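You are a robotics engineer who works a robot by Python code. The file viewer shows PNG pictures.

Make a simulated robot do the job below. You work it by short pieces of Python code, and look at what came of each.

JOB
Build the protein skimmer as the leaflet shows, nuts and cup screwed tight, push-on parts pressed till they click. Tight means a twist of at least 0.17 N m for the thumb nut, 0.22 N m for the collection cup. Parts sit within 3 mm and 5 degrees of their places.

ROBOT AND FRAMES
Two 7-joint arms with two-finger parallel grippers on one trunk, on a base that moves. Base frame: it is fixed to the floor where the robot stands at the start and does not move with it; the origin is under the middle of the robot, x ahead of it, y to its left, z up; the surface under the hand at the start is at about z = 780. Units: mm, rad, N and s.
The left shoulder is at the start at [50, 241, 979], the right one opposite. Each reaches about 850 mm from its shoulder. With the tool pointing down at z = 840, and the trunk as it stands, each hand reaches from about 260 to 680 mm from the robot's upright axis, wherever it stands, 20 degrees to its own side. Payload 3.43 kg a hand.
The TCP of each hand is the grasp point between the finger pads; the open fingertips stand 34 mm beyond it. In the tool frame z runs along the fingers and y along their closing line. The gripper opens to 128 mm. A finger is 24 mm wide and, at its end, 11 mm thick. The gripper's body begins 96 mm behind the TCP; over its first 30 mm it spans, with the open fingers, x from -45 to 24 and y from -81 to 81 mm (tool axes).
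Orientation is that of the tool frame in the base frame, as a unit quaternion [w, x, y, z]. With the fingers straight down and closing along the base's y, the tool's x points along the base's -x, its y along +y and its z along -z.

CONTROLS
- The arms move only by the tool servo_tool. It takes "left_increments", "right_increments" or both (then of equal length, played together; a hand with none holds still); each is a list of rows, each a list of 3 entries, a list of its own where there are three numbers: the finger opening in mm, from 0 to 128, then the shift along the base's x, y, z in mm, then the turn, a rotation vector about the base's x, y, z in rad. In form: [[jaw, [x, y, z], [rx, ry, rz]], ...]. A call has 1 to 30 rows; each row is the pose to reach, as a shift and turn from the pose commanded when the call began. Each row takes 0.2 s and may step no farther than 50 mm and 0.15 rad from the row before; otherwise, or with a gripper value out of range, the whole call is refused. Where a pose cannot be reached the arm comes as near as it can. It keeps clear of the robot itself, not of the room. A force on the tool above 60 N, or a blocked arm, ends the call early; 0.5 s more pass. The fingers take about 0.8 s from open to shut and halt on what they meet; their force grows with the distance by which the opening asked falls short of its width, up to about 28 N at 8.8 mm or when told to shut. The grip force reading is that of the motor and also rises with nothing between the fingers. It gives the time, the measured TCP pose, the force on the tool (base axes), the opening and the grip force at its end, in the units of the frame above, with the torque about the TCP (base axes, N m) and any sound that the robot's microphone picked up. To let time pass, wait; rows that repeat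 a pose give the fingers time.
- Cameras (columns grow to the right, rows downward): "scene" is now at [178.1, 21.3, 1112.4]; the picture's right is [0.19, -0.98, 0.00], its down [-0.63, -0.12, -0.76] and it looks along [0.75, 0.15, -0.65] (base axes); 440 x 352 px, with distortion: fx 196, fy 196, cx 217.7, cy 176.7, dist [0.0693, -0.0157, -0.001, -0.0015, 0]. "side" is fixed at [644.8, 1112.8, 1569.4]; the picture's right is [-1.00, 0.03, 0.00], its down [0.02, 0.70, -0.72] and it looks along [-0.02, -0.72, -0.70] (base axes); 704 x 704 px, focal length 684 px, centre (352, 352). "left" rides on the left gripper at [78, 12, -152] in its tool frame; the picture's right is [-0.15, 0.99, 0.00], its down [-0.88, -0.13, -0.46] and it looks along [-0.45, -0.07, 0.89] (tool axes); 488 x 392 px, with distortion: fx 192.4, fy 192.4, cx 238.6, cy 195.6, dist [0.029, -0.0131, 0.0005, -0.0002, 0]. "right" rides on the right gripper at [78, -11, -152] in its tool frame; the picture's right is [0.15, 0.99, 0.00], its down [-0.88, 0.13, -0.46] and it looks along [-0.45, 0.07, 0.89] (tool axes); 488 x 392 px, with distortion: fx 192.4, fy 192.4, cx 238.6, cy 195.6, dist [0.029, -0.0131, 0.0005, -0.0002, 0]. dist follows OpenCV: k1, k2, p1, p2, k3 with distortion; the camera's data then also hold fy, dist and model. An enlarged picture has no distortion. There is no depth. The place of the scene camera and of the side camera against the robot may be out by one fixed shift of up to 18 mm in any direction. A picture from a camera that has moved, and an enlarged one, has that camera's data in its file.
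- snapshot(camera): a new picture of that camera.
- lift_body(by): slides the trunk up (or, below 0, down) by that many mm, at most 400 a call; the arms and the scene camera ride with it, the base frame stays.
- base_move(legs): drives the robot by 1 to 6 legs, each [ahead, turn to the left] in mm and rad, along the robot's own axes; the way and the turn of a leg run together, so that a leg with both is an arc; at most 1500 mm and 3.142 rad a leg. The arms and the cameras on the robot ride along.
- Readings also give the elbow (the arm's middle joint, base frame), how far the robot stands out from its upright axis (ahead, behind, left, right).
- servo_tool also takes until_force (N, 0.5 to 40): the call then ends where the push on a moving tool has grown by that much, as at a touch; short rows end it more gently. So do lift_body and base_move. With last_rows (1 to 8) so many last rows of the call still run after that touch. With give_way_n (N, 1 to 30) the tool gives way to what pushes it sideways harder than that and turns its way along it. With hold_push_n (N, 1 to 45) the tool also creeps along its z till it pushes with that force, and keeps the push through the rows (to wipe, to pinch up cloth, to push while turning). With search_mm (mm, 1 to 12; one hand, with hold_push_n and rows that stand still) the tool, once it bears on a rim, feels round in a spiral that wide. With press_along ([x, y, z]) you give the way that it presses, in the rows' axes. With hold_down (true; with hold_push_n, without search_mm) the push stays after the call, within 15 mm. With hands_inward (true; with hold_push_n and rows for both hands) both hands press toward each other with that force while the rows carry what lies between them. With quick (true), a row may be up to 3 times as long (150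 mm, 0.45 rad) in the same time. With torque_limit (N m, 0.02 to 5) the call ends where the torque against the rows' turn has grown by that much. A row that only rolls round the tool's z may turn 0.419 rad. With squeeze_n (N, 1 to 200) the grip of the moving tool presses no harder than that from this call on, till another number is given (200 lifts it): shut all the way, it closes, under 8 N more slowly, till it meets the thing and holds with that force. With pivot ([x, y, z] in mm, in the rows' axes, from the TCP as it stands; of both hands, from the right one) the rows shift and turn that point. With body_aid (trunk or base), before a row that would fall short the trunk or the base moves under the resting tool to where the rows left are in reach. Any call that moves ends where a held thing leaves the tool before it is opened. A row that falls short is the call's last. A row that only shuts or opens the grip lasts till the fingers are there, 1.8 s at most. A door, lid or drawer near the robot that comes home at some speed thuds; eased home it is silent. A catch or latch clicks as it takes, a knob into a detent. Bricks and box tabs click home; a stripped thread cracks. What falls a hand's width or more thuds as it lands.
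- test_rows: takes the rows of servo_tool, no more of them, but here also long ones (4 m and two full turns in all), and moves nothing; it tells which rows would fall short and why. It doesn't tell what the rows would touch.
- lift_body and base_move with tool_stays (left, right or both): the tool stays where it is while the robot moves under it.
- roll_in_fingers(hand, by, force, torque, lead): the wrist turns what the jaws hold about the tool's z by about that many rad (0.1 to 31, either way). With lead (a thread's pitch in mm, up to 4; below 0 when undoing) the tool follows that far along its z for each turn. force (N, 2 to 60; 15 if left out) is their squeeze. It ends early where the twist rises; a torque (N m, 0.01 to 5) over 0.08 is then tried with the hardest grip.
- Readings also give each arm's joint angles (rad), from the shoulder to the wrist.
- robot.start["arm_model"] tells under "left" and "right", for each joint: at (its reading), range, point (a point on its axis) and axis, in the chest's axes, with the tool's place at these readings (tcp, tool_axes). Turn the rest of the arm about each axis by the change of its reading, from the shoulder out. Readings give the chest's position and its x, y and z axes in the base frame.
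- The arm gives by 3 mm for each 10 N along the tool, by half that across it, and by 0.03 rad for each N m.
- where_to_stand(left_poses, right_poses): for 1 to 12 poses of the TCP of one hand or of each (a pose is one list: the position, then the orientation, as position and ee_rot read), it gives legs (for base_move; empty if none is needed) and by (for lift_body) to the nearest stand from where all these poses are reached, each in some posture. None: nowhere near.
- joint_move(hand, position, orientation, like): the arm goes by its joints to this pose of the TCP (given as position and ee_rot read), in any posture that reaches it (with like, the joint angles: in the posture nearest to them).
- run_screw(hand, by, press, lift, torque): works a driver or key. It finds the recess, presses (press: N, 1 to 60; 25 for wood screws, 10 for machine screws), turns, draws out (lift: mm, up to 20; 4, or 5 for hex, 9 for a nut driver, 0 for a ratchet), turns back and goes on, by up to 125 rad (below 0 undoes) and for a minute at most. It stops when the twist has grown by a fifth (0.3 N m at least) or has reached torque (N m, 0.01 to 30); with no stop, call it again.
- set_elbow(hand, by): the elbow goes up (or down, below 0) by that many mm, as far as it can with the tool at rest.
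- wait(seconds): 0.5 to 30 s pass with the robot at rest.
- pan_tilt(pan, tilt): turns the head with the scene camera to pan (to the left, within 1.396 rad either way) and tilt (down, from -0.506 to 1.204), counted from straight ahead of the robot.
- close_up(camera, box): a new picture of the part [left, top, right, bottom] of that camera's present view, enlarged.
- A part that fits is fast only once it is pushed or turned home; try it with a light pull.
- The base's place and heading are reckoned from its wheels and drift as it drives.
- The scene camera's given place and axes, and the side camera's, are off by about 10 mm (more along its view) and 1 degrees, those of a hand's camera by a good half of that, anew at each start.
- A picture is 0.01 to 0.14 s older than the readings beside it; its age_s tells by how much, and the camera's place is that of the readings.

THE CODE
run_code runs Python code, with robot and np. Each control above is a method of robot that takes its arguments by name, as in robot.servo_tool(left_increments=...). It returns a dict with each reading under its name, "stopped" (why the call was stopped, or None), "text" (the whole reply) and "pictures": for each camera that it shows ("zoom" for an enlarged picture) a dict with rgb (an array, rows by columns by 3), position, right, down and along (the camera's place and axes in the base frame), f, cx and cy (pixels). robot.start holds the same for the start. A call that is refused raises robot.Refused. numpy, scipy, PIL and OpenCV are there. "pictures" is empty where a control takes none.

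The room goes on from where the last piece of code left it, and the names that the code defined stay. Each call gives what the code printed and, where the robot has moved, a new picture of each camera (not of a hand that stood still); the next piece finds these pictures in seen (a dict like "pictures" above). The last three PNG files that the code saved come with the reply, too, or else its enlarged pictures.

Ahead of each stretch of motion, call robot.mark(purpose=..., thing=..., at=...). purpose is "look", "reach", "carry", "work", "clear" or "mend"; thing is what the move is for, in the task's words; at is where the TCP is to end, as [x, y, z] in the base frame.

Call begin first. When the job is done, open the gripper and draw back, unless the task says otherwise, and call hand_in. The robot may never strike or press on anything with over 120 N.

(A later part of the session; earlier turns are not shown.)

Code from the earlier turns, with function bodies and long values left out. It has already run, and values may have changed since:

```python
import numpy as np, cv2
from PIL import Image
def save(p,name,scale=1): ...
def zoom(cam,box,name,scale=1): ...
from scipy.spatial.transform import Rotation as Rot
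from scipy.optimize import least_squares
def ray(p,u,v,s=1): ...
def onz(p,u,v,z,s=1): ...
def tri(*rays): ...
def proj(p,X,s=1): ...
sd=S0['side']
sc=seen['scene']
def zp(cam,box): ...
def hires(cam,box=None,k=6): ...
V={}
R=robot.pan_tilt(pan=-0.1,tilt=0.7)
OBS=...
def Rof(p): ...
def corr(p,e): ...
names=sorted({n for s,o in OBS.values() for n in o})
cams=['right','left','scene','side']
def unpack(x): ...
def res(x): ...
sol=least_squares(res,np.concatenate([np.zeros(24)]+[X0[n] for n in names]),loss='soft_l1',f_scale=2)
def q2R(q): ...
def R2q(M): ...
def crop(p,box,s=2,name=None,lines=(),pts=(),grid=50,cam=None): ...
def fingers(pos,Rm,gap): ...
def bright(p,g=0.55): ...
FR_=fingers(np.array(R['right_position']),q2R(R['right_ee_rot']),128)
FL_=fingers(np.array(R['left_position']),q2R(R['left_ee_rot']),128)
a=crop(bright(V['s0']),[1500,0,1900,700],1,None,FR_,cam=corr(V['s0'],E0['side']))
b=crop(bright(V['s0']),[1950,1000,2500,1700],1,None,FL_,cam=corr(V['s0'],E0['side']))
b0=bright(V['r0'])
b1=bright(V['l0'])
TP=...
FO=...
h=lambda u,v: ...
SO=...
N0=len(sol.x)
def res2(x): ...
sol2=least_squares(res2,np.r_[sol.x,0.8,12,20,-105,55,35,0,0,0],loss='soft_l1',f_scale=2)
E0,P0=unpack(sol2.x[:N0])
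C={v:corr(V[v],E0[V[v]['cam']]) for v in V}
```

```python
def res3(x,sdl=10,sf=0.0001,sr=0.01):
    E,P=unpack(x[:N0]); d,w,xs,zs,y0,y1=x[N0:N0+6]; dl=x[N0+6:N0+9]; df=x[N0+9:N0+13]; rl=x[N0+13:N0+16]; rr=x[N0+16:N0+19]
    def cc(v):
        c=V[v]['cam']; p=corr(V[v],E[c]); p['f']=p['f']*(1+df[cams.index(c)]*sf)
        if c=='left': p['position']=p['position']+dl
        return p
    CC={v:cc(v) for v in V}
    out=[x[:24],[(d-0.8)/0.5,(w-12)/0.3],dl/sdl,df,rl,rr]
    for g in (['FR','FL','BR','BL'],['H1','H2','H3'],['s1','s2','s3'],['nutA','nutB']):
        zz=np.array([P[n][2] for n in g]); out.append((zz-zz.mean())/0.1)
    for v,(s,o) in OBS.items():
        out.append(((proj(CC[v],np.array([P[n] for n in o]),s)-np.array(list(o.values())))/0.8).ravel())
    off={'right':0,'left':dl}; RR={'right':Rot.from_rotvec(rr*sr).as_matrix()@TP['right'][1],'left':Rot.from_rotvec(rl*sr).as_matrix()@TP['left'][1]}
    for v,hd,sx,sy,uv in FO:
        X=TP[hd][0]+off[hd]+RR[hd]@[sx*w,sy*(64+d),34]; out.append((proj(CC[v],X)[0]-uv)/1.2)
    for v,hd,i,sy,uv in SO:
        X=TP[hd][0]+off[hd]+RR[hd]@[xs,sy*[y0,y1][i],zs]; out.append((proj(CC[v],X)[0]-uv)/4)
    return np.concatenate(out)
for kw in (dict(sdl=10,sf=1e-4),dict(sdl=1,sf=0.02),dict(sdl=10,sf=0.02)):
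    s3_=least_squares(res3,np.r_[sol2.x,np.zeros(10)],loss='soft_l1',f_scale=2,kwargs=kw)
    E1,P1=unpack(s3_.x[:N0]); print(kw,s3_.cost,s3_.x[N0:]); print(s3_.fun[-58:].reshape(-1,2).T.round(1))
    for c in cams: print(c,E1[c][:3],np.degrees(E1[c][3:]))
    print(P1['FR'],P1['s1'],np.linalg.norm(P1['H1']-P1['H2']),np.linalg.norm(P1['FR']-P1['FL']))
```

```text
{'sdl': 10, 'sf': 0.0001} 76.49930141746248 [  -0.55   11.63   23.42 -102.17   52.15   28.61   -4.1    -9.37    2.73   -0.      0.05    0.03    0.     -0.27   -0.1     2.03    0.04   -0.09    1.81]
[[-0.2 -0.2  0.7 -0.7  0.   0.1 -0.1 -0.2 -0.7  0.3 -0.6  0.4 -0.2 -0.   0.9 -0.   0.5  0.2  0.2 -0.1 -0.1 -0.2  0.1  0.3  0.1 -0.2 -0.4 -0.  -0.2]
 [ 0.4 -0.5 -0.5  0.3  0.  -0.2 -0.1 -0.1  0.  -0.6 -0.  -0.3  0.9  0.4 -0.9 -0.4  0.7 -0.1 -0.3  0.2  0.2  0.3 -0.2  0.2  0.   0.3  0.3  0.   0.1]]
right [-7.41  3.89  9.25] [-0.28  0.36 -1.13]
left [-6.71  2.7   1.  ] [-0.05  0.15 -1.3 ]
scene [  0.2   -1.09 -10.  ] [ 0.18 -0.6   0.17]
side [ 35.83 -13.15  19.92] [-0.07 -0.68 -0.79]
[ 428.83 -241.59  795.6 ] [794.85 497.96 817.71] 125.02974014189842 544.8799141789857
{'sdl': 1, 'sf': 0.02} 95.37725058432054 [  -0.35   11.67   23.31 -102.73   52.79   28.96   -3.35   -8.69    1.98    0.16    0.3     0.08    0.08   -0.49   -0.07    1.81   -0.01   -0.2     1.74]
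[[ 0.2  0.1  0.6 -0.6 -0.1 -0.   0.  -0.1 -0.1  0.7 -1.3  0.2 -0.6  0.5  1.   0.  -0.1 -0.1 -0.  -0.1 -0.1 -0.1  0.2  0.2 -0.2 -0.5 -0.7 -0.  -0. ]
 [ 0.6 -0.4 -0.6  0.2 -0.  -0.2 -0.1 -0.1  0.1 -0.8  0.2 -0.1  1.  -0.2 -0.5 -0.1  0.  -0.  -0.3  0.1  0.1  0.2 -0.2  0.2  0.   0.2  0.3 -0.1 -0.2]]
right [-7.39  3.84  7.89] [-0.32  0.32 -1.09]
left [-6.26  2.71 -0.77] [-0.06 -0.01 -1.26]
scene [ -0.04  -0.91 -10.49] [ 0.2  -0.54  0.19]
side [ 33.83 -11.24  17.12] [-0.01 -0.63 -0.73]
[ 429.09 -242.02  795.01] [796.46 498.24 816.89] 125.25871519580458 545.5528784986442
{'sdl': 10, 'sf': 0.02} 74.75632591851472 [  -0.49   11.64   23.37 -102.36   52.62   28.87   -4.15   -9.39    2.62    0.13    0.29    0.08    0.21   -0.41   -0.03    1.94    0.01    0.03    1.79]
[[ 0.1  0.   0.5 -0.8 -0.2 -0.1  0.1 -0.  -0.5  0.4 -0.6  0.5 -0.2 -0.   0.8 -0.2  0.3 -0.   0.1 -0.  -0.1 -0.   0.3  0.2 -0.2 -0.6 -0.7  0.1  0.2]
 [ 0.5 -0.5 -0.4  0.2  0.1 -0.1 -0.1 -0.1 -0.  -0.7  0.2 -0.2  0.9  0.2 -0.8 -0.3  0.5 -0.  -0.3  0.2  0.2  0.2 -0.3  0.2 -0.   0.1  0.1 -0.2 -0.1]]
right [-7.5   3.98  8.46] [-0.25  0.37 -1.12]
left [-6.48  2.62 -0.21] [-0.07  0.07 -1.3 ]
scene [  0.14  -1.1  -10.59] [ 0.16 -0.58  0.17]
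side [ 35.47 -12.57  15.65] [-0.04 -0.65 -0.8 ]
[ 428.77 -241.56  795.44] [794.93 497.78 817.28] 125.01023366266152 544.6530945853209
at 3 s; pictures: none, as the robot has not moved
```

```python
class BA:
    def __init__(s): s.p={}; s.pr={}; s.b={}
    def par(s,n,v,sig=None,mean=None):
        if n not in s.p: s.p[n]=np.atleast_1d(np.array(v,float))
        if sig is not None: s.pr[n]=(np.atleast_1d(np.array(v if mean is None else mean,float)),np.ones(len(s.p[n]))*np.array(sig,float))
        return n
    def add(s,key,deps,fn): s.b[key]=(list(dict.fromkeys(deps)),fn)
    def cost(s,c=2.5):
        t=sum(np.sum(((s.p[n]-m)/g)**2) for n,(m,g) in s.pr.items())
        for deps,fn in s.b.values():
            r=np.ravel(fn(s.p)); t+=np.sum(2*c*c*(np.sqrt(1+(r/c)**2)-1))
        return t
    def solve(s,it=15,c=2.5):
        ns=list(s.p); off=dict(zip(ns,np.cumsum([0]+[len(s.p[n]) for n in ns]))); N=sum(len(s.p[n]) for n in ns); s.off=off
        cur=s.cost(c)
        for k in range(it):
            H=np.eye(N)*1e-5; g=np.zeros(N)
            for n,(m,sg) in s.pr.items():
                i=off[n]+np.arange(len(m)); H[i,i]+=1/sg**2; g[i]+=(s.p[n]-m)/sg**2
            for deps,fn in s.b.values():
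                r=np.ravel(fn(s.p)); J=[];idx=[]
                for n in deps:
                    for j in range(len(s.p[n])):
                        s.p[n][j]+=1e-5; J.append((np.ravel(fn(s.p))-r)/1e-5); s.p[n][j]-=1e-5; idx.append(off[n]+j)
                J=np.array(J).T; w=1/np.sqrt(1+(r/c)**2)
                H[np.ix_(idx,idx)]+=J.T@(J*w[:,None]); g[idx]+=J.T@(w*r)
            dx=-np.linalg.solve(H,g); old={n:s.p[n].copy() for n in ns}
            for a in (1,.5,.25,.1,0):
                for n in ns: s.p[n]=old[n]+a*dx[off[n]:off[n]+len(old[n])]
                new=s.cost(c)
                if new<=cur or (k<2 and a==1): break
            if abs(cur-new)<0.02: cur=new;break
            cur=new
        s.cov=np.linalg.inv(H); return cur
    def sd(s,n): i=s.off[n]+np.arange(len(s.p[n])); return np.sqrt(s.cov[i,i])
    def worst(s,k=6):
        L=sorted([(float(np.sqrt(np.mean(np.square(fn(s.p))))),key) for key,(d,fn) in s.b.items()],key=lambda t:-t[0])[:k]
        return [(round(a,1),b) for a,b in L]
def rv(v): return cv2.Rodrigues(np.asarray(v,float))[0]
def pj(pos,Rm,v,X):
    Y=(np.atleast_2d(X)-pos)@Rm; return Y[:,:2]/Y[:,2:]*v['f']+[v['cx'],v['cy']]
B0=BA()
for c in cams: B0.par('E'+c,np.zeros(6),[5,5,7,.008,.008,.008] if c in('left','right') else [12,12,16,.014,.014,.014])
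for v in V: V[v]['R']=Rof(V[v])
grp={'r0':'r0','l0':'l0','h0':'h0','h1':'h1','h1b':'h1','z1':'s','z2':'s','s0':'s'}
for g in set(grp.values()): B0.par('N'+g,np.zeros(6),[1.5,1.5,1.5,.003,.003,.003])
def pose0(p,v):
    e=p['E'+V[v]['cam']]+p['N'+grp[v]]; return V[v]['position']+V[v]['R']@e[:3], V[v]['R']@rv(e[3:])
dp0=lambda v:['E'+V[v]['cam'],'N'+grp[v]]
for n in names: B0.par(n,P0[n])
for v,(s,o) in OBS.items():
    for n,uv in o.items():
        B0.add((v,n),dp0(v)+[n],lambda p,v=v,n=n,uv=(np.array(uv)+.5)/s-.5,s=s:(pj(*pose0(p,v),V[v],p[n])-uv)*s/0.7)
for g in (['FR','FL','BR','BL'],['H1','H2','H3'],['s1','s2','s3'],['nutA','nutB']):
    B0.add(('flat',g[0]),g,lambda p,g=g:np.diff([p[n][2] for n in g])/0.1)
B0.par('fg',[0.8,12],[0.7,0.4]); B0.par('sc',[24,-103,52,29],20)
for hd in TP: B0.par('T'+hd,np.zeros(6),[1.5,1.5,1.5,.004,.004,.004])
def tp(p,hd,X): return TP[hd][0]+p['T'+hd][:3]+rv(p['T'+hd][3:])@TP[hd][1]@X
for v,hd,sx,sy,uv in FO:
    B0.add((v,hd,'f',sx,sy),dp0(v)+['fg','T'+hd],lambda p,v=v,hd=hd,sx=sx,sy=sy,uv=uv:(pj(*pose0(p,v),V[v],tp(p,hd,[sx*p['fg'][1],sy*(64+p['fg'][0]),34]))-uv)/1.2)
for v,hd,i,sy,uv in SO:
    B0.add((v,hd,'s',i,sy),dp0(v)+['sc','T'+hd],lambda p,v=v,hd=hd,i=i,sy=sy,uv=uv:(pj(*pose0(p,v),V[v],tp(p,hd,[p['sc'][0],sy*p['sc'][2+i],p['sc'][1]]))-uv)/2.5)
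print(B0.solve(30),B0.worst())
for n in B0.p: print(n,B0.p[n][:3],np.degrees(B0.p[n][3:]) if len(B0.p[n])==6 else B0.p[n][3:],B0.sd(n)[:3])
P0={n:B0.p[n] for n in names}
def mk(v,pos,Rm):
    q=dict(V[v]); q['position']=pos; q['right'],q['down'],q['along']=Rm.T; q['R']=Rm; return q
C={v:mk(v,*pose0(B0.p,v)) for v in V}
print(np.linalg.norm(P0['H1']-P0['H2']),np.linalg.norm(P0['FR']-P0['FL']))
```

```text
139.7621974115347 [(2.6, ('r0', 'sil')), (2.1, ('r0', 'BR')), (2.0, ('h1', 'H3')), (1.7, ('z1', 'H2')), (1.5, ('l0', 'nutA')), (1.4, ('h1', 's1'))]
Eright [-6.73  4.59  6.93] [-0.11  0.03 -0.21] [1.79 1.79 1.94]
Eleft [-7.06  4.06 -2.46] [ 0.18 -0.19 -0.37] [1.79 1.76 1.87]
Escene [-4.67 -1.28 -9.61] [0.12 0.09 0.81] [1.39 1.48 1.55]
Eside [10.49 -5.81  0.82] [-0.11  0.15 -0.24] [3.35 2.56 4.92]
Nl0 [-0.64  0.37 -0.11] [ 0.02 -0.03 -0.05] [1.44 1.44 1.47]
Nr0 [-0.61  0.41  0.32] [-0.01  0.   -0.03] [1.44 1.44 1.47]
Nh0 [-0.35 -2.49  3.43] [0.11 0.01 0.01] [1.27 1.17 1.18]
Ns [ 0.16 -0.09  0.01] [-0.    0.01 -0.01] [1.49 1.49 1.49]
Nh1 [ 0.28  2.47 -3.51] [-0.11 -0.01  0.03] [1.27 1.17 1.18]
BL [692.22 347.   788.73] [] [1.92 1.68 1.5 ]
BR [ 758.82 -205.01  788.7 ] [] [2.25 1.96 1.5 ]
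FL [358.6  306.59 788.69] [] [1.12 1.29 1.5 ]
FR [ 425.56 -244.74  788.71] [] [1.34 1.81 1.5 ]
H1 [448.03 260.7  796.04] [] [1.18 1.21 1.45]
H2 [460.93 133.9  796.03] [] [1.16 1.04 1.45]
H3 [564.23 208.46 796.05] [] [1.44 1.21 1.45]
bub [481.04  47.94 822.06] [] [1.22 1.08 1.43]
knob [685.67 115.75 816.13] [] [1.8  1.3  1.47]
lid [625.61 -22.14 815.71] [] [1.65 1.32 1.48]
nutA [ 430.6  -145.09  813.07] [] [1.23 1.44 1.45]
nutB [ 639.34 -127.98  813.06] [] [1.76 1.56 1.45]
pipe [ 694.79 -158.36  976.93] [] [1.93 1.68 1.2 ]
pump [ 492.41 -189.75  847.72] [] [1.39 1.61 1.39]
s1 [811.12 502.81 811.42] [] [2.42 2.2  1.54]
s2 [685.5  486.12 811.45] [] [1.97 2.02 1.54]
s3 [734.32 603.42 811.46] [] [2.25 2.43 1.54]
sil [ 575.29 -167.05  845.77] [] [1.61 1.6  1.43]
fg [ 0.69 11.83] [] [0.27 0.08]
sc [  23.32 -104.72   53.34] [29.27] [0.5  0.61 0.36]
Tright [ 1.1  -0.44 -1.34] [ 0.1  -0.04  0.1 ] [1.08 1.11 1.07]
Tleft [ 0.43 -2.04 -0.01] [-0.03  0.04  0.2 ] [1.01 1.14 1.09]
127.45824583258343 555.3777163139212
at 3 s; pictures: none, as the robot has not moved
```

```python
def pv(cx,cy): 
    q=dict(C['s0']); q.update(f=4113.3,cx=cx-.5,cy=cy-.5); return q
A_,B_,C_=pv(433.2,1516.3),pv(42.1,1215.5),pv(433.2,583.7)
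ZB=788.7
def circ(obs,xy=None,z=None,r=None,z0=820):
    rays=[ray(p,u,v,s) for p,s,pts in obs for u,v in pts]
    O=np.array([a for a,b in rays]);Dd=np.array([b for a,b in rays])
    at=lambda z:(O+Dd*((z-O[:,2])/Dd[:,2])[:,None])[:,:2]
    zz=z if z is not None else z0
    if z is None and xy is not None:
        zs=np.arange(760,1300,2.);zz=zs[np.argmin([np.linalg.norm(at(a).mean(0)-xy[:2]) for a in zs])]
    c=at(zz).mean(0) if xy is None else xy[:2]
    x0=np.r_[c,zz,np.linalg.norm(at(zz)-c,axis=1).mean() if r is None else r]
    w=np.array([xy is not None]*2+[z is not None,r is not None])*100.+1e-4
    s=least_squares(lambda x:np.r_[np.linalg.norm(at(x[2])-x[:2],axis=1)-x[3],(x-x0)*w],x0)
    return s.x
def show(n,x): print(n,'xy',x[:2],'h %.1f dia %.1f'%(x[2]-ZB,2*x[3])); return x
bc=(P0['H1']+P0['H2']+P0['H3'])/3
pb=show('pipe bottom',circ([(A_,1,[(119,592),(187,592),(154,613),(128,607),(178,607)])],z=ZB))
show('pipe top in',circ([(A_,1,[(98,85),(157,84),(127,73),(128,98)])],xy=P0['pipe']))
x=show('collar top',circ([(A_,1,[(75,130),(185,130),(131,151)])],xy=P0['pipe']))
show('collar bot',circ([(A_,1,[(132,181)])],xy=P0['pipe'],r=x[3]))
show('sil top',circ([(A_,1,[(453,440),(527,438),(490,457),(490,420)])],xy=P0['sil']))
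x=show('sil bot',circ([(A_,1,[(444,538),(535,538),(489,563)])],xy=P0['sil']))
show('stand bot',circ([(A_,1,[(446,575),(533,575),(489,600)])],xy=P0['sil']))
x=show('neck top',circ([(B_,1,[(379,372),(596,378),(487,432),(486,312)])],xy=bc))
show('neck base',circ([(B_,1,[(483,499)])],xy=bc,r=x[3]))
x=show('collar top',circ([(B_,1,[(346,435),(618,440),(482,517)])],xy=bc))
show('collar bot',circ([(B_,1,[(481,534)])],xy=bc,r=x[3]))
cup=show('cup top',circ([(B_,1,[(234,228),(505,232),(368,303),(368,160)]),(C['h1'],.7,[(842,445),(1019,450),(930,398),(932,503)]),(C['r0'],1,[(1150,430),(1398,435),(1275,547),(1275,311)])],z0=880))
show('cup floor',circ([(B_,1,[(229,380),(355,455)]),(C['h1'],.7,[(846,533),(1009,535),(928,591)])],xy=cup))
show('cup skirt',circ([(B_,1,[(252,440),(350,499)]),(C['h1'],.7,[(925,610)])],xy=cup,z=ZB))
x=show('bub plate',circ([(B_,1,[(303,588),(543,592),(422,661),(422,520)])],xy=P0['bub']))
show('bub plate bot',circ([(B_,1,[(422,670)])],xy=P0['bub'],r=x[3]))
show('bub knob',circ([(B_,1,[(400,553),(451,553),(425,568)])],xy=P0['bub']))
x=show('spigot',circ([(B_,1,[(313,97),(357,95),(335,107)])],xy=P0['pump']))
show('spigot base',circ([(B_,1,[(334,133)])],xy=P0['pump'],r=x[3]))
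show('knob top',circ([(C_,1,[(97,85),(223,80),(160,117),(160,42)])],xy=P0['knob']))
show('knob bot',circ([(C_,1,[(162,184),(105,145),(221,143)])],z=ZB))
ring=show('ring',circ([(C_,1,[(187,380),(434,378),(311,463),(310,299)])],z=ZB+4))
show('ring in',circ([(C_,1,[(211,381),(409,379),(310,447),(310,315)])],z=ZB+4))
show('ring bot',circ([(C_,1,[(311,473)])],xy=ring,r=ring[3]))
nc=show('nutC',circ([(C_,1,[(361,550),(454,548),(408,579),(408,517)])],z=P0['nutA'][2]-.7))
show('nutC kn',circ([(C_,1,[(408,611)])],xy=nc,r=nc[3]))
show('nutC foot',circ([(C_,1,[(407,630),(375,607),(439,606)])],z=ZB))
x=show('lid',circ([(C['r0'],1,[(1224,675),(1424,677),(1324,589),(1324,765)]),(C['z1'],1,[(170,343),(283,343),(226,311),(226,376)])],xy=P0['lid']))
show('lid bot',circ([(C['z1'],1,[(226,380)])],xy=P0['lid'],r=x[3]))
show('lid boss',circ([(C['r0'],1,[(1295,698),(1353,699),(1324,673),(1324,724)])],z=P0['lid'][2]))
show('lid hole',circ([(C['r0'],1,[(1311,698),(1338,699),(1324,686),(1324,710)])],z=P0['lid'][2]))
print(bc)
crop(bright(V['s0'],1.0),[100,2270,1020,3200],1.2,'a.png')
crop(bright(V['h1']),[1050,480,1800,950],2,'b.png')
crop(bright(V['l0']),[100,400,800,920],2,'c.png')
```

```text
pipe bottom xy [ 694.47 -160.72] h 0.0 dia 24.2
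pipe top in xy [ 694.79 -158.36] h 188.9 dia 18.4
collar top xy [ 694.79 -158.36] h 175.4 dia 36.0
collar bot xy [ 694.79 -158.36] h 165.2 dia 36.0
sil top xy [ 575.29 -167.05] h 56.5 dia 25.3
sil bot xy [ 575.29 -167.05] h 17.2 dia 32.1
stand bot xy [ 575.29 -167.05] h 2.0 dia 31.0
neck top xy [491.06 201.02] h 198.4 dia 56.1
neck base xy [491.06 201.02] h 178.2 dia 56.1
collar top xy [491.06 201.02] h 177.8 dia 71.1
collar bot xy [491.06 201.02] h 123.4 dia 71.1
cup top xy [492.38 -62.43] h 81.8 dia 86.6
cup floor xy [492.38 -62.43] h 24.8 dia 87.4
cup skirt xy [492.38 -62.43] h 0.0 dia 68.0
bub plate xy [481.04  47.94] h 19.7 dia 75.5
bub plate bot xy [481.04  47.94] h 16.3 dia 75.5
bub knob xy [481.04  47.94] h 33.3 dia 15.9
spigot xy [ 492.41 -189.75] h 59.0 dia 15.5
spigot base xy [ 492.41 -189.75] h 48.9 dia 15.5
knob top xy [685.67 115.75] h 26.8 dia 37.5
knob bot xy [685.6  114.76] h 0.0 dia 35.6
ring xy [641.09 227.03] h 4.0 dia 70.6
ring in xy [641.24 227.3 ] h 4.0 dia 56.7
ring bot xy [641.09 227.03] h 0.2 dia 70.6
nutC xy [615.48 317.54] h 23.7 dia 24.3
nutC kn xy [615.48 317.54] h -12.2 dia 24.3
nutC foot xy [615.54 316.21] h 0.0 dia 17.4
lid xy [625.61 -22.14] h 11.5 dia 92.0
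lid bot xy [625.61 -22.14] h 7.4 dia 92.0
lid boss xy [627.27 -22.3 ] h 27.0 dia 26.2
lid hole xy [626.85 -22.13] h 27.0 dia 12.3
[491.06 201.02 796.04]
at 3 s; pictures: a.png, b.png, c.png
```

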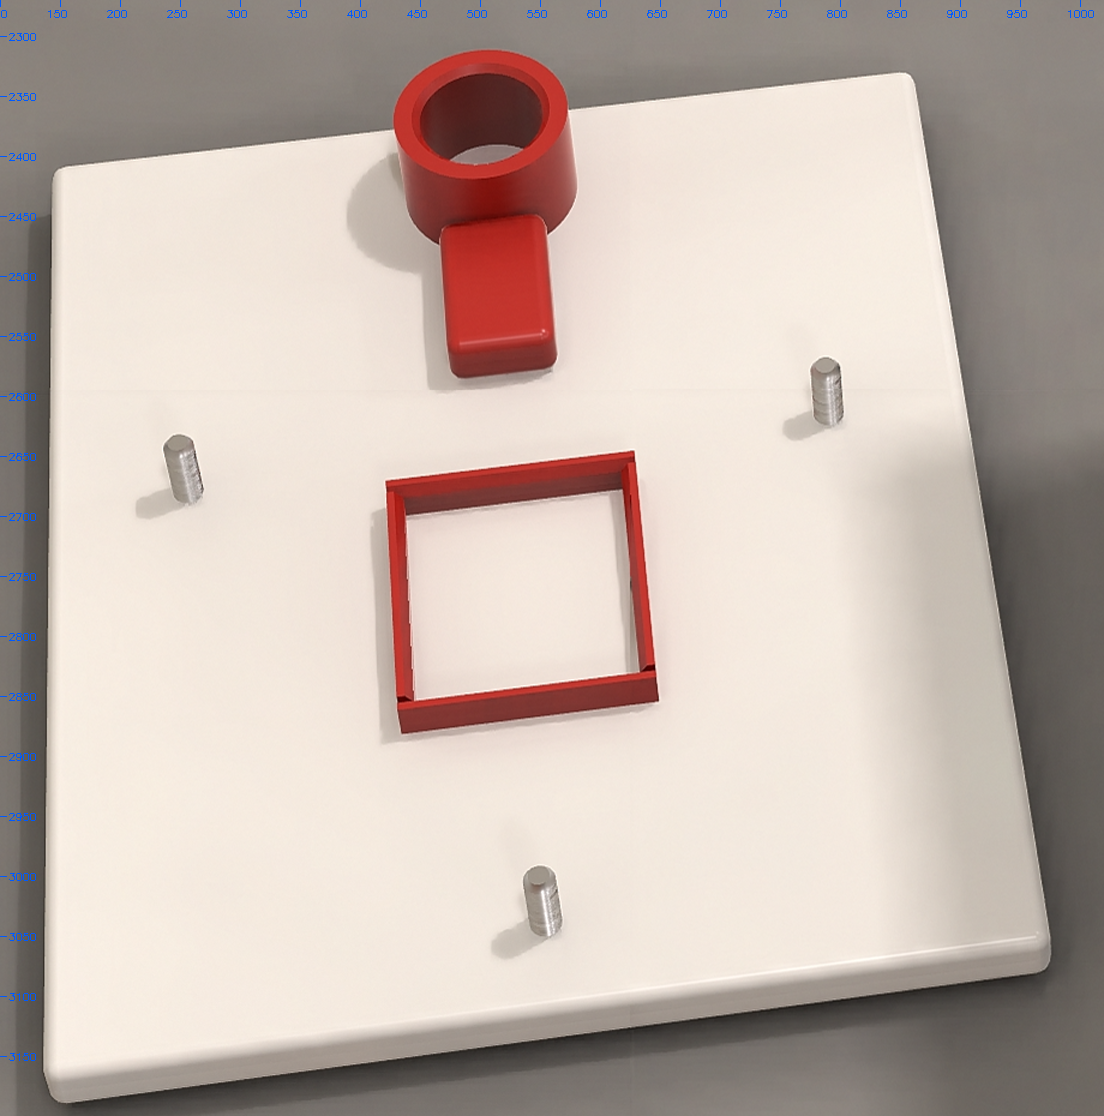

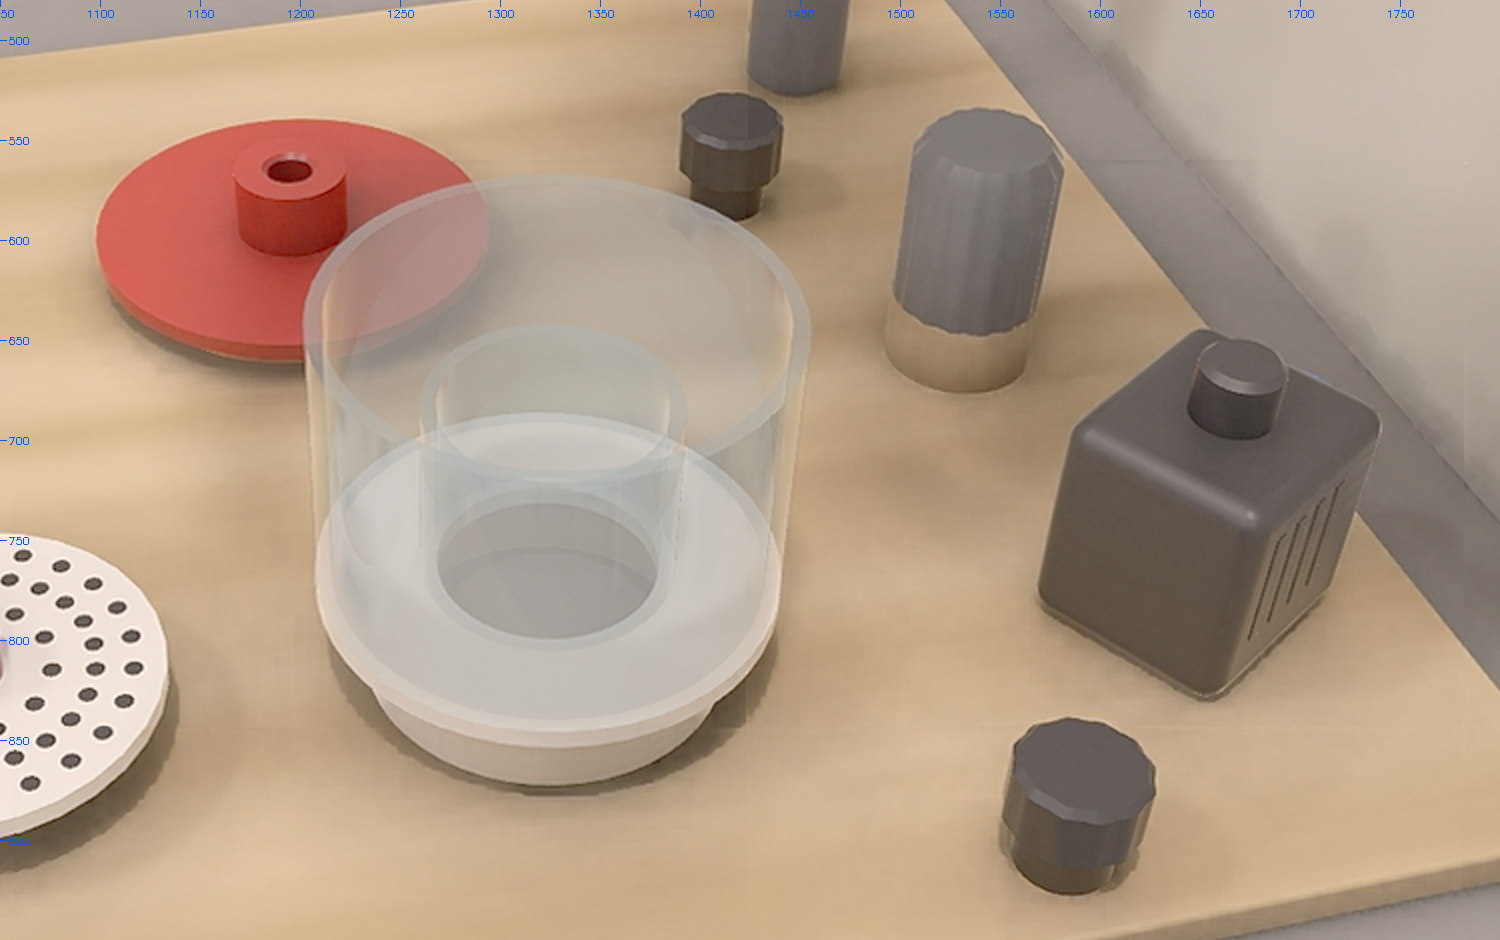

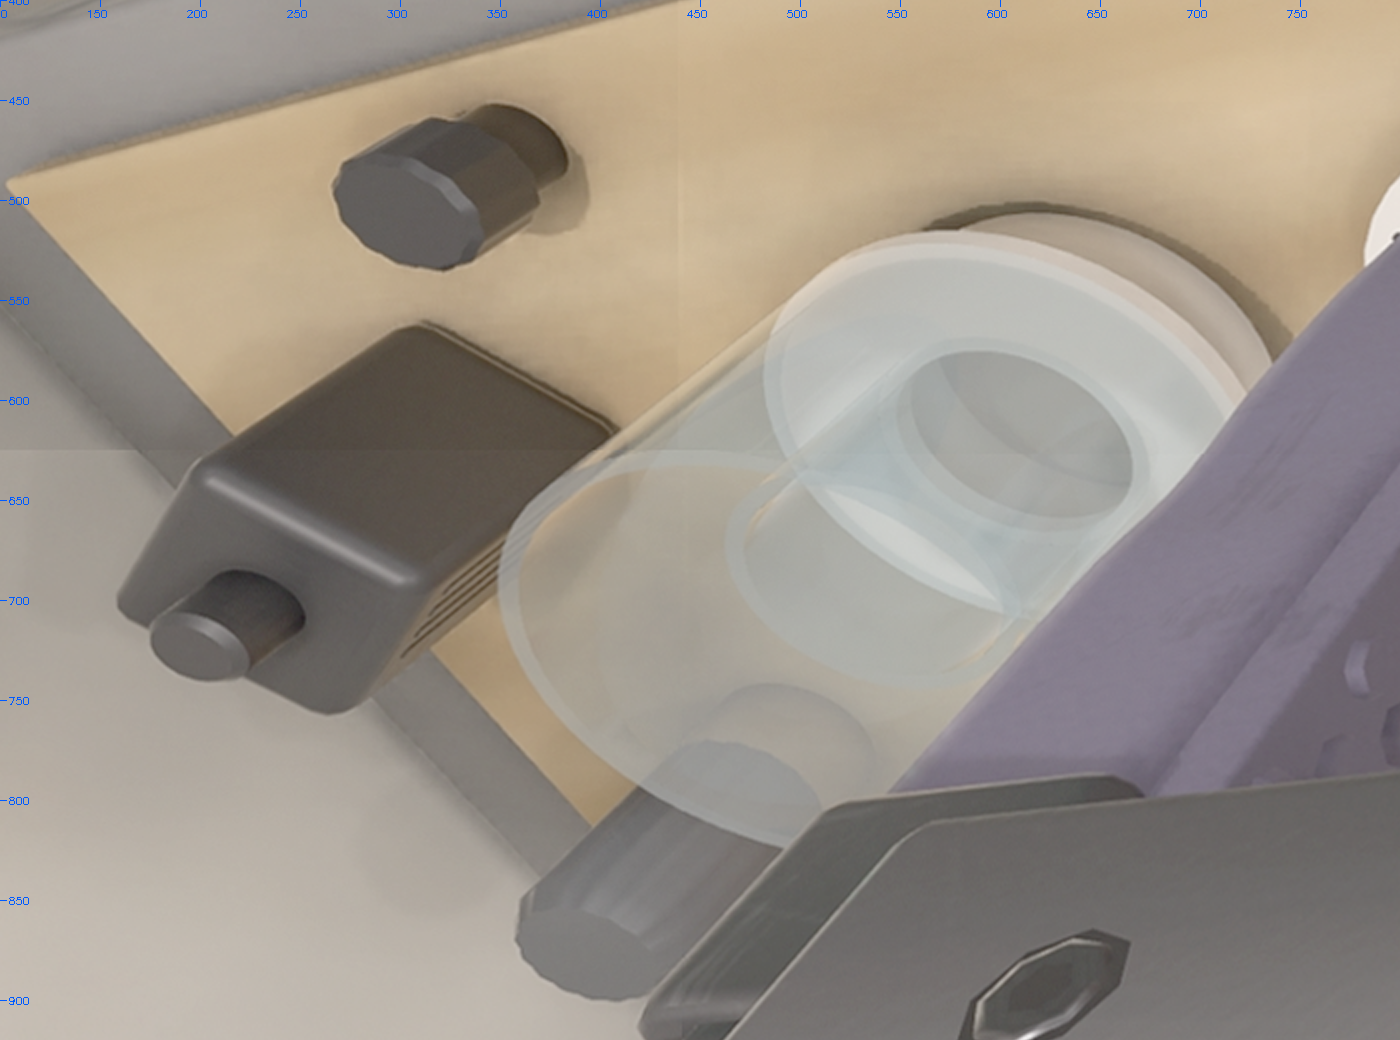

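```python
def sub(p,l,t):
    q=dict(p); q['cx']=p['cx']-l; q['cy']=p['cy']-t; return q
hh=sub(C['h1'],1050,480); ll=sub(C['l0'],100,400); ss=sub(C['s0'],100,2270)
for p,a,b in [(hh,(1045,610),(1197,697)),(hh,(1222,693),(1328,590)),(ll,(425,325),(607,430))]:
    a=onz(p,*a,ZB+1,2);b=onz(p,*b,ZB+1,2);d=(b-a)/np.linalg.norm(b-a);print(a,b,np.degrees(np.arctan2(d[1],d[0])),np.cross(d,P0['pump']-a)[2])
def zat(p,u,v,s,xy):
    o,d=ray(p,u,v,s); t=(np.asarray(xy)[:2]-o[:2])@d[:2]/(d[:2]@d[:2]); return o[2]+t*d[2]
for t,b in [((179,442),(187,493)),((825,364),(829,415)),((539,875),(546,925))]:
    T=onz(ss,*t,811.45,1.2); print('stud',T,zat(ss,*b,1.2,T))
ZP=794
f=[onz(ss,*u,ZP+8,1.2) for u in [(386,481),(634,451),(657,672),(398,704)]]
print(np.array(f),np.mean(f,0),[np.linalg.norm(f[i]-f[i-1]) for i in range(4)],zat(ss,401,733,1.2,f[3]))
f=[onz(ss,*u,ZP,1.2) for u in [(407,515),(623,489),(639,673),(413,700)]];print(np.array(f),np.linalg.norm(f[0]-f[1]))
f=[onz(ss,*u,ZP,1.2) for u in [(53,168),(913,71),(1049,935),(44,1068)]];print(np.array(f),[np.linalg.norm(f[i]-f[i-1]) for i in range(4)])
sb=show('sock bot',circ([(ss,1.2,[(405,195),(577,185),(430,235),(555,228)])],z=ZP))
show('sock top',circ([(ss,1.2,[(394,122),(570,110),(483,50),(483,179)])],xy=sb))
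show('sock in',circ([(ss,1.2,[(420,120),(543,115),(482,73),(482,164)])],xy=sb))
lt=tri(ray(C['z1'],352,460),ray(C['h0'],244,123,.7)); print('leaflet top near',lt)
print('leaflet top far',onz(corr(sd,B0.p['Eside']),482,598,lt[0][2]))
print('leaf foot',onz(C['h0'],245,430,782,.7),onz(C['h0'],80,540,782,.7))
print('table edge',onz(C['r0'],365,29,780.7,.5),onz(C['r0'],1220,53,780.7,.5),onz(corr(sd,B0.p['Eside']),672,700,780.7))
print('wall corner',tri(ray(C['h1'],986,198,.7),ray(corr(sd,B0.p['Eside']),140,193)),tri(ray(C['h1'],1000,5,.7),ray(corr(sd,B0.p['Eside']),117,100)))
```

```text
[ 490.42 -161.08  789.7 ] [ 464.2  -182.36  789.7 ] -140.93860405224322 23.52007600009518
[ 464.64 -187.42  789.7 ] [ 489.25 -218.46  789.7 ] -51.59507618746833 20.31884753652898
[ 466.81 -185.74  789.7 ] [ 495.   -164.31  789.7 ] 37.251816693145216 -18.687070323315847
stud [811.28 502.87 811.45] 795.558284802165
stud [685.66 486.22 811.45] 795.3473969174179
stud [734.35 603.76 811.45] 795.2138531538858
[[771.72 506.01 802.  ]
 [723.44 499.69 802.  ]
 [716.25 552.82 802.  ]
 [764.73 559.01 802.  ]] [744.04 529.38 802.  ] [np.float64(53.45814342270236), np.float64(48.688993466844074), np.float64(53.616637460645926), np.float64(48.87859887653202)] 792.7695255482694
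[[768.26 508.29 794.  ]
 [726.04 502.84 794.  ]
 [720.54 547.21 794.  ]
 [763.31 552.45 794.  ]] 42.567203977088575
[[850.52 415.31 794.  ]
 [670.05 391.69 794.  ]
 [642.3  607.34 794.  ]
 [822.56 630.67 794.  ]] [np.float64(217.15972176258205), np.float64(182.01463584109592), np.float64(217.42361278965333), np.float64(181.76197230004217)]
sock bot xy [757.86 422.58] h 5.3 dia 35.9
sock top xy [757.86 422.58] h 28.0 dia 36.1
sock in xy [757.86 422.58] h 26.7 dia 25.4
leaflet top near (array([ 562.28,  435.97, 1035.47]), [4.7, 4.7])
leaflet top far [ 517.58  850.94 1035.47]
leaf foot [611.41 446.98 782.  ] [422.18 425.32 782.  ]
table edge [ 407.49 -281.23  780.7 ] [327.52 358.87 780.7 ] [273.63 850.11 780.7 ]
wall corner (array([1057.86, -214.85,  772.9 ]), [1.3, 1.3]) (array([1061.07, -219.57,  968.73]), [11.5, 11.5])
at 3 s; pictures: none, as the robot has not moved
```

```python
def boxl(lo,hi,pos,Rm):
    c=np.array([[x,y,z] for x in (lo[0],hi[0]) for y in (lo[1],hi[1]) for z in (lo[2],hi[2])])@Rm.T+pos
    return [c[[0,1,3,2,0]],c[[4,5,7,6,4]],c[[0,4]],c[[1,5]],c[[2,6]],c[[3,7]]]
lp=TP['left'][0]+B0.p['Tleft'][:3]; lR=TP['left'][1]
L=boxl([-24,-62,-118],[24,62,-96],lp,lR)+boxl([-45,-20,-165],[-24,20,-120],lp,lR)+boxl([-21,-21,-23],[21,21,0],C['l0']['position'],C['l0']['R'])
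crop(bright(V['s0']),[1950,200,2579,1300],1,'a.png',L,cam=C['s0'])
K=np.array([[196,0,217.7],[0,196,176.7],[0,0,1]]);K2=np.array([[196*5,0,300],[0,196*5,880],[0,0,1]])
mx,my=cv2.initUndistortRectifyMap(K,sc['dist'],None,K2,(1000,800),cv2.CV_32FC1)
u=dict(C['h0']);u.update(rgb=cv2.remap(sc['rgb'],mx,my,cv2.INTER_CUBIC),f=980,cx=300-2.5,cy=880-2.5)
crop(bright(u),[0,0,1000,800],1,'b.png',L)
zoom('scene',[60,215,340,352],'c.png',2)
```

```text
at 3 s; pictures: a.png, b.png, c.png
```

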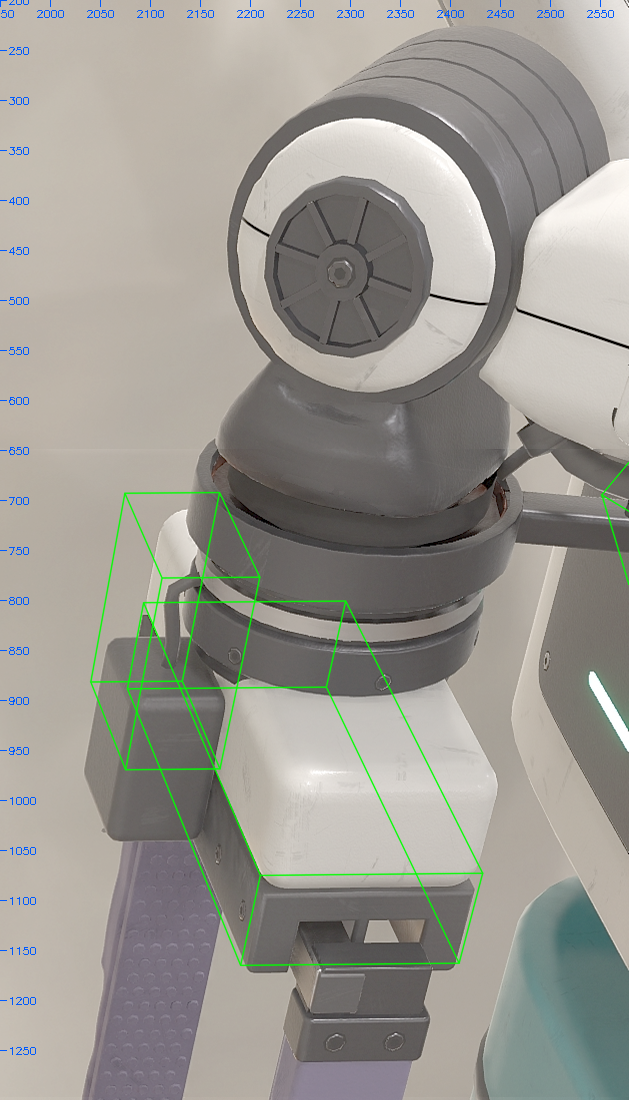

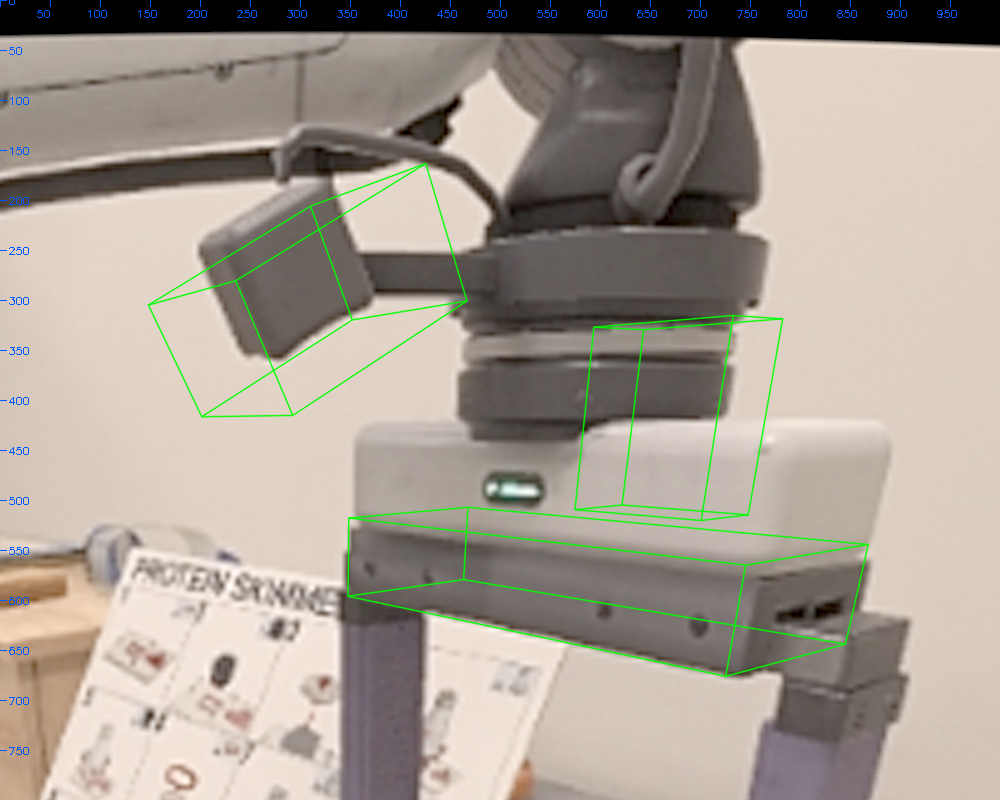

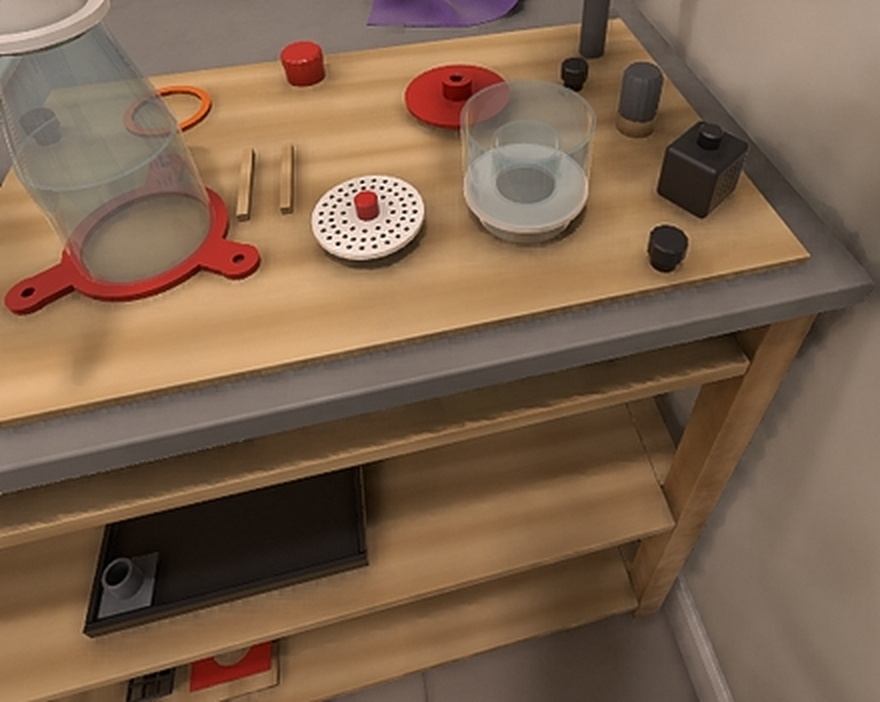

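```python
zt=corr(zp('scene',[60,215,340,352]),B0.p['Escene']+B0.p['Nh1'])
TH=0.121; U2=np.array([[np.cos(TH),np.sin(TH)],[-np.sin(TH),np.cos(TH)]])
print('leg foot uv',U2@onz(zt,657,613,0,2)[:2],U2@onz(zt,638,616,0,2)[:2],'edge',U2@[407.5,-281.2],U2@[327.5,358.9])
AM=robot.start['arm_model']['right']
AX=np.array(AM['axis']);AX/=np.linalg.norm(AX,axis=1)[:,None];PT=np.array(AM['point']);Q0=np.array(AM['at']);RG=np.array(AM['range'])
def fk(q,full=False):
    Rm=np.eye(3);t=np.zeros(3);pts=[];axs=[]
    for i in range(7):
        pts.append(Rm@PT[i]+t);axs.append(Rm@AX[i])
        Ri=rv(AX[i]*(q[i]-Q0[i])); t=Rm@(PT[i]-Ri@PT[i])+t; Rm=Rm@Ri
    p=Rm@np.array(AM['tcp'])+t; Ro=Rm@np.array(AM['tool_axes']).T
    return (p,Ro,np.array(pts),np.array(axs)) if full else (p,Ro)
def Rz(a): return rv([0,0,a])
def ori(az,lean=0):
    # az: azimuth (deg) of the tool's x (camera side); lean>0: the hand leans toward its -x side
    return Rz(np.radians(az-180))@np.diag([-1.,1,-1])@rv([0,np.radians(lean),0])
def ik(p,Ro,q0,it=60):
    q=np.array(q0,float)
    for k in range(it):
        a,b,pts,axs=fk(q,True); e=np.r_[(p-a)/300,Rot.from_matrix(Ro@b.T).as_rotvec()]
        if np.linalg.norm(e)<1e-3: break
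        J=np.vstack([np.cross(axs,a-pts).T/300,axs.T])
        dq=J.T@np.linalg.solve(J@J.T+1e-3*np.eye(6),e); q=np.clip(q+dq*min(1,0.4/np.abs(dq).max()),RG[:,0]+.03,RG[:,1]-.03)
    return q,np.linalg.norm(e)*300
print(ori(180,15)@[0,0,-1])
rng=np.random.default_rng(0)
def sols(P,Ro,st,n=25):
    cp=np.array([st[0],st[1],st[3]]);cR=Rz(st[2]);out=[]
    for k in range(n):
        q,e=ik(cR.T@(np.array(P)-cp),cR.T@Ro,np.clip(Q0+rng.normal(0,0.8,7),RG[:,0],RG[:,1]))
        if e<0.5 and q[5]<0: out.append((cR@fk(q,True)[2][3]+cp,q))
    return sorted(out,key=lambda t:t[0][2])
def stance(u,v,th,z):
    xy=U2.T@[u,v]; return [xy[0],xy[1],np.radians(th)+TH,z]
def nutpose(s,az,lean): Ro=ori(az,lean); return np.r_[s[:2],820]-Ro@[0,0,27],Ro
tests={'pump':([744,531,845],ori(277.5)),'bub':([481,48,845],ori(180)),'body':([491,201,1005],ori(200)),'bodyhi':([560,300,1100],ori(200)),
'nutA':([431,-145,830],ori(100,-12)),'nutA2':([431,-145,830],ori(180,12)),'nutB':([639,-128,830],ori(130,12)),'sil':([575,-167,850],ori(130)),'pipe':([695,-159,970],ori(130)),'top':([744,531,1160],ori(200)),
's1a':nutpose(P0['s1'],157.5+40,12),'s1b':nutpose(P0['s1'],157.5-40,12),'s3a':nutpose(P0['s3'],277.5-40,12),'s3b':nutpose(P0['s3'],277.5+40,12),'s2a':nutpose(P0['s2'],-2,12),'s2b':nutpose(P0['s2'],60,12)}
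st=stance(120,375,62,1190); print(st,'shoulder',U2@(st[:2]+Rz(st[2])[:2,:2]@[50,-241]))
for n,(P,Ro) in tests.items():
    o=sols(P,Ro,st); print(n,len(o),*( (o[0][0].round(),o[0][1],o[-1][0].round(),o[-1][1]) if o else ()))
```

```text
leg foot uv [ 381.83 -311.66] [ 384.82 -283.25] edge [ 370.58 -328.33] [368.43 316.75]
[0.26 0.   0.97]
[np.float64(73.85825280776791), np.float64(386.74275493172956), np.float64(1.2031041362364843), 1190] shoulder [356.26 306.  ]
pump 23 [ 587.  276. 1055.] [ 0.08  1.11  0.09  1.48  1.09 -1.69 -0.62] [ 621.  284. 1201.] [ 2.11  1.45 -2.54  1.48  1.68 -1.15 -0.52]
bub 1 [ 602.  251. 1267.] [-0.32  1.87 -2.19  2.02 -1.59 -0.9  -2.19] [ 602.  251. 1267.] [-0.32  1.87 -2.19  2.02 -1.59 -0.9  -2.19]
body 0
bodyhi 22 [ 432.   59. 1210.] [ 1.54  2.45 -0.96  2.29  2.   -1.98  0.8 ] [ 432.   59. 1210.] [ 1.53  2.45 -0.96  2.29  2.   -1.98  0.8 ]
nutA 3 [448. 185. 959.] [ 2.8   2.54 -0.22  1.5  -0.45 -1.77 -0.28] [448. 185. 959.] [ 2.8   2.54 -0.22  1.5  -0.45 -1.77 -0.28]
nutA2 0
nutB 0
sil 6 [ 448.  103. 1049.] [ 2.31  2.43 -0.45  0.73 -0.08 -1.76 -0.26] [ 406.   50. 1208.] [ 1.43  2.52 -2.43  0.73  2.43 -1.1   0.01]
pipe 0
top 11 [ 609.  289. 1280.] [ 2.77  1.28 -2.42  1.31  1.76 -1.96  0.78] [ 605.  287. 1289.] [ 2.84  1.25 -2.54  1.31  1.81 -1.92  0.77]
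s1a 19 [ 625.  351. 1150.] [ 1.23  1.23 -1.5   0.73  1.76 -1.51  0.37] [ 626.  378. 1196.] [ 1.73  1.14 -2.54  0.73  2.34 -1.32  0.27]
s1b 15 [ 616.  268. 1160.] [ 0.54  1.48 -0.82  1.09  1.84 -1.23  1.8 ] [ 620.  282. 1195.] [ 2.03  1.46 -2.54  1.09  2.1  -1.1   1.74]
s3a 18 [ 597.  400. 1066.] [ 0.79  0.93 -0.51  1.03  1.01 -1.85  0.04] [ 614.  431. 1220.] [ 1.82  0.96 -2.54  1.02  2.16 -1.25  0.03]
s3b 19 [ 625.  359. 1157.] [ 1.31  1.22 -1.58  1.41  1.34 -1.42 -0.96] [ 621.  394. 1234.] [ 1.95  1.07 -2.54  1.41  1.7  -1.11 -0.95]
s2a 19 [364. 534. 946.] [ 0.64 -0.13  1.13  2.   -0.69 -1.87  2.97] [ 602.  231. 1230.] [ 0.43  1.75 -0.95  2.    1.26 -1.05 -1.45]
s2b 7 [ 536.  164. 1068.] [ 2.4   2.13 -2.43  1.97  1.13 -1.42 -2.97] [ 581.  350. 1354.] [-0.46  2.27 -0.68  1.97  2.41 -0.15  2.97]
at 3 s; pictures: 169_zoom.png
```

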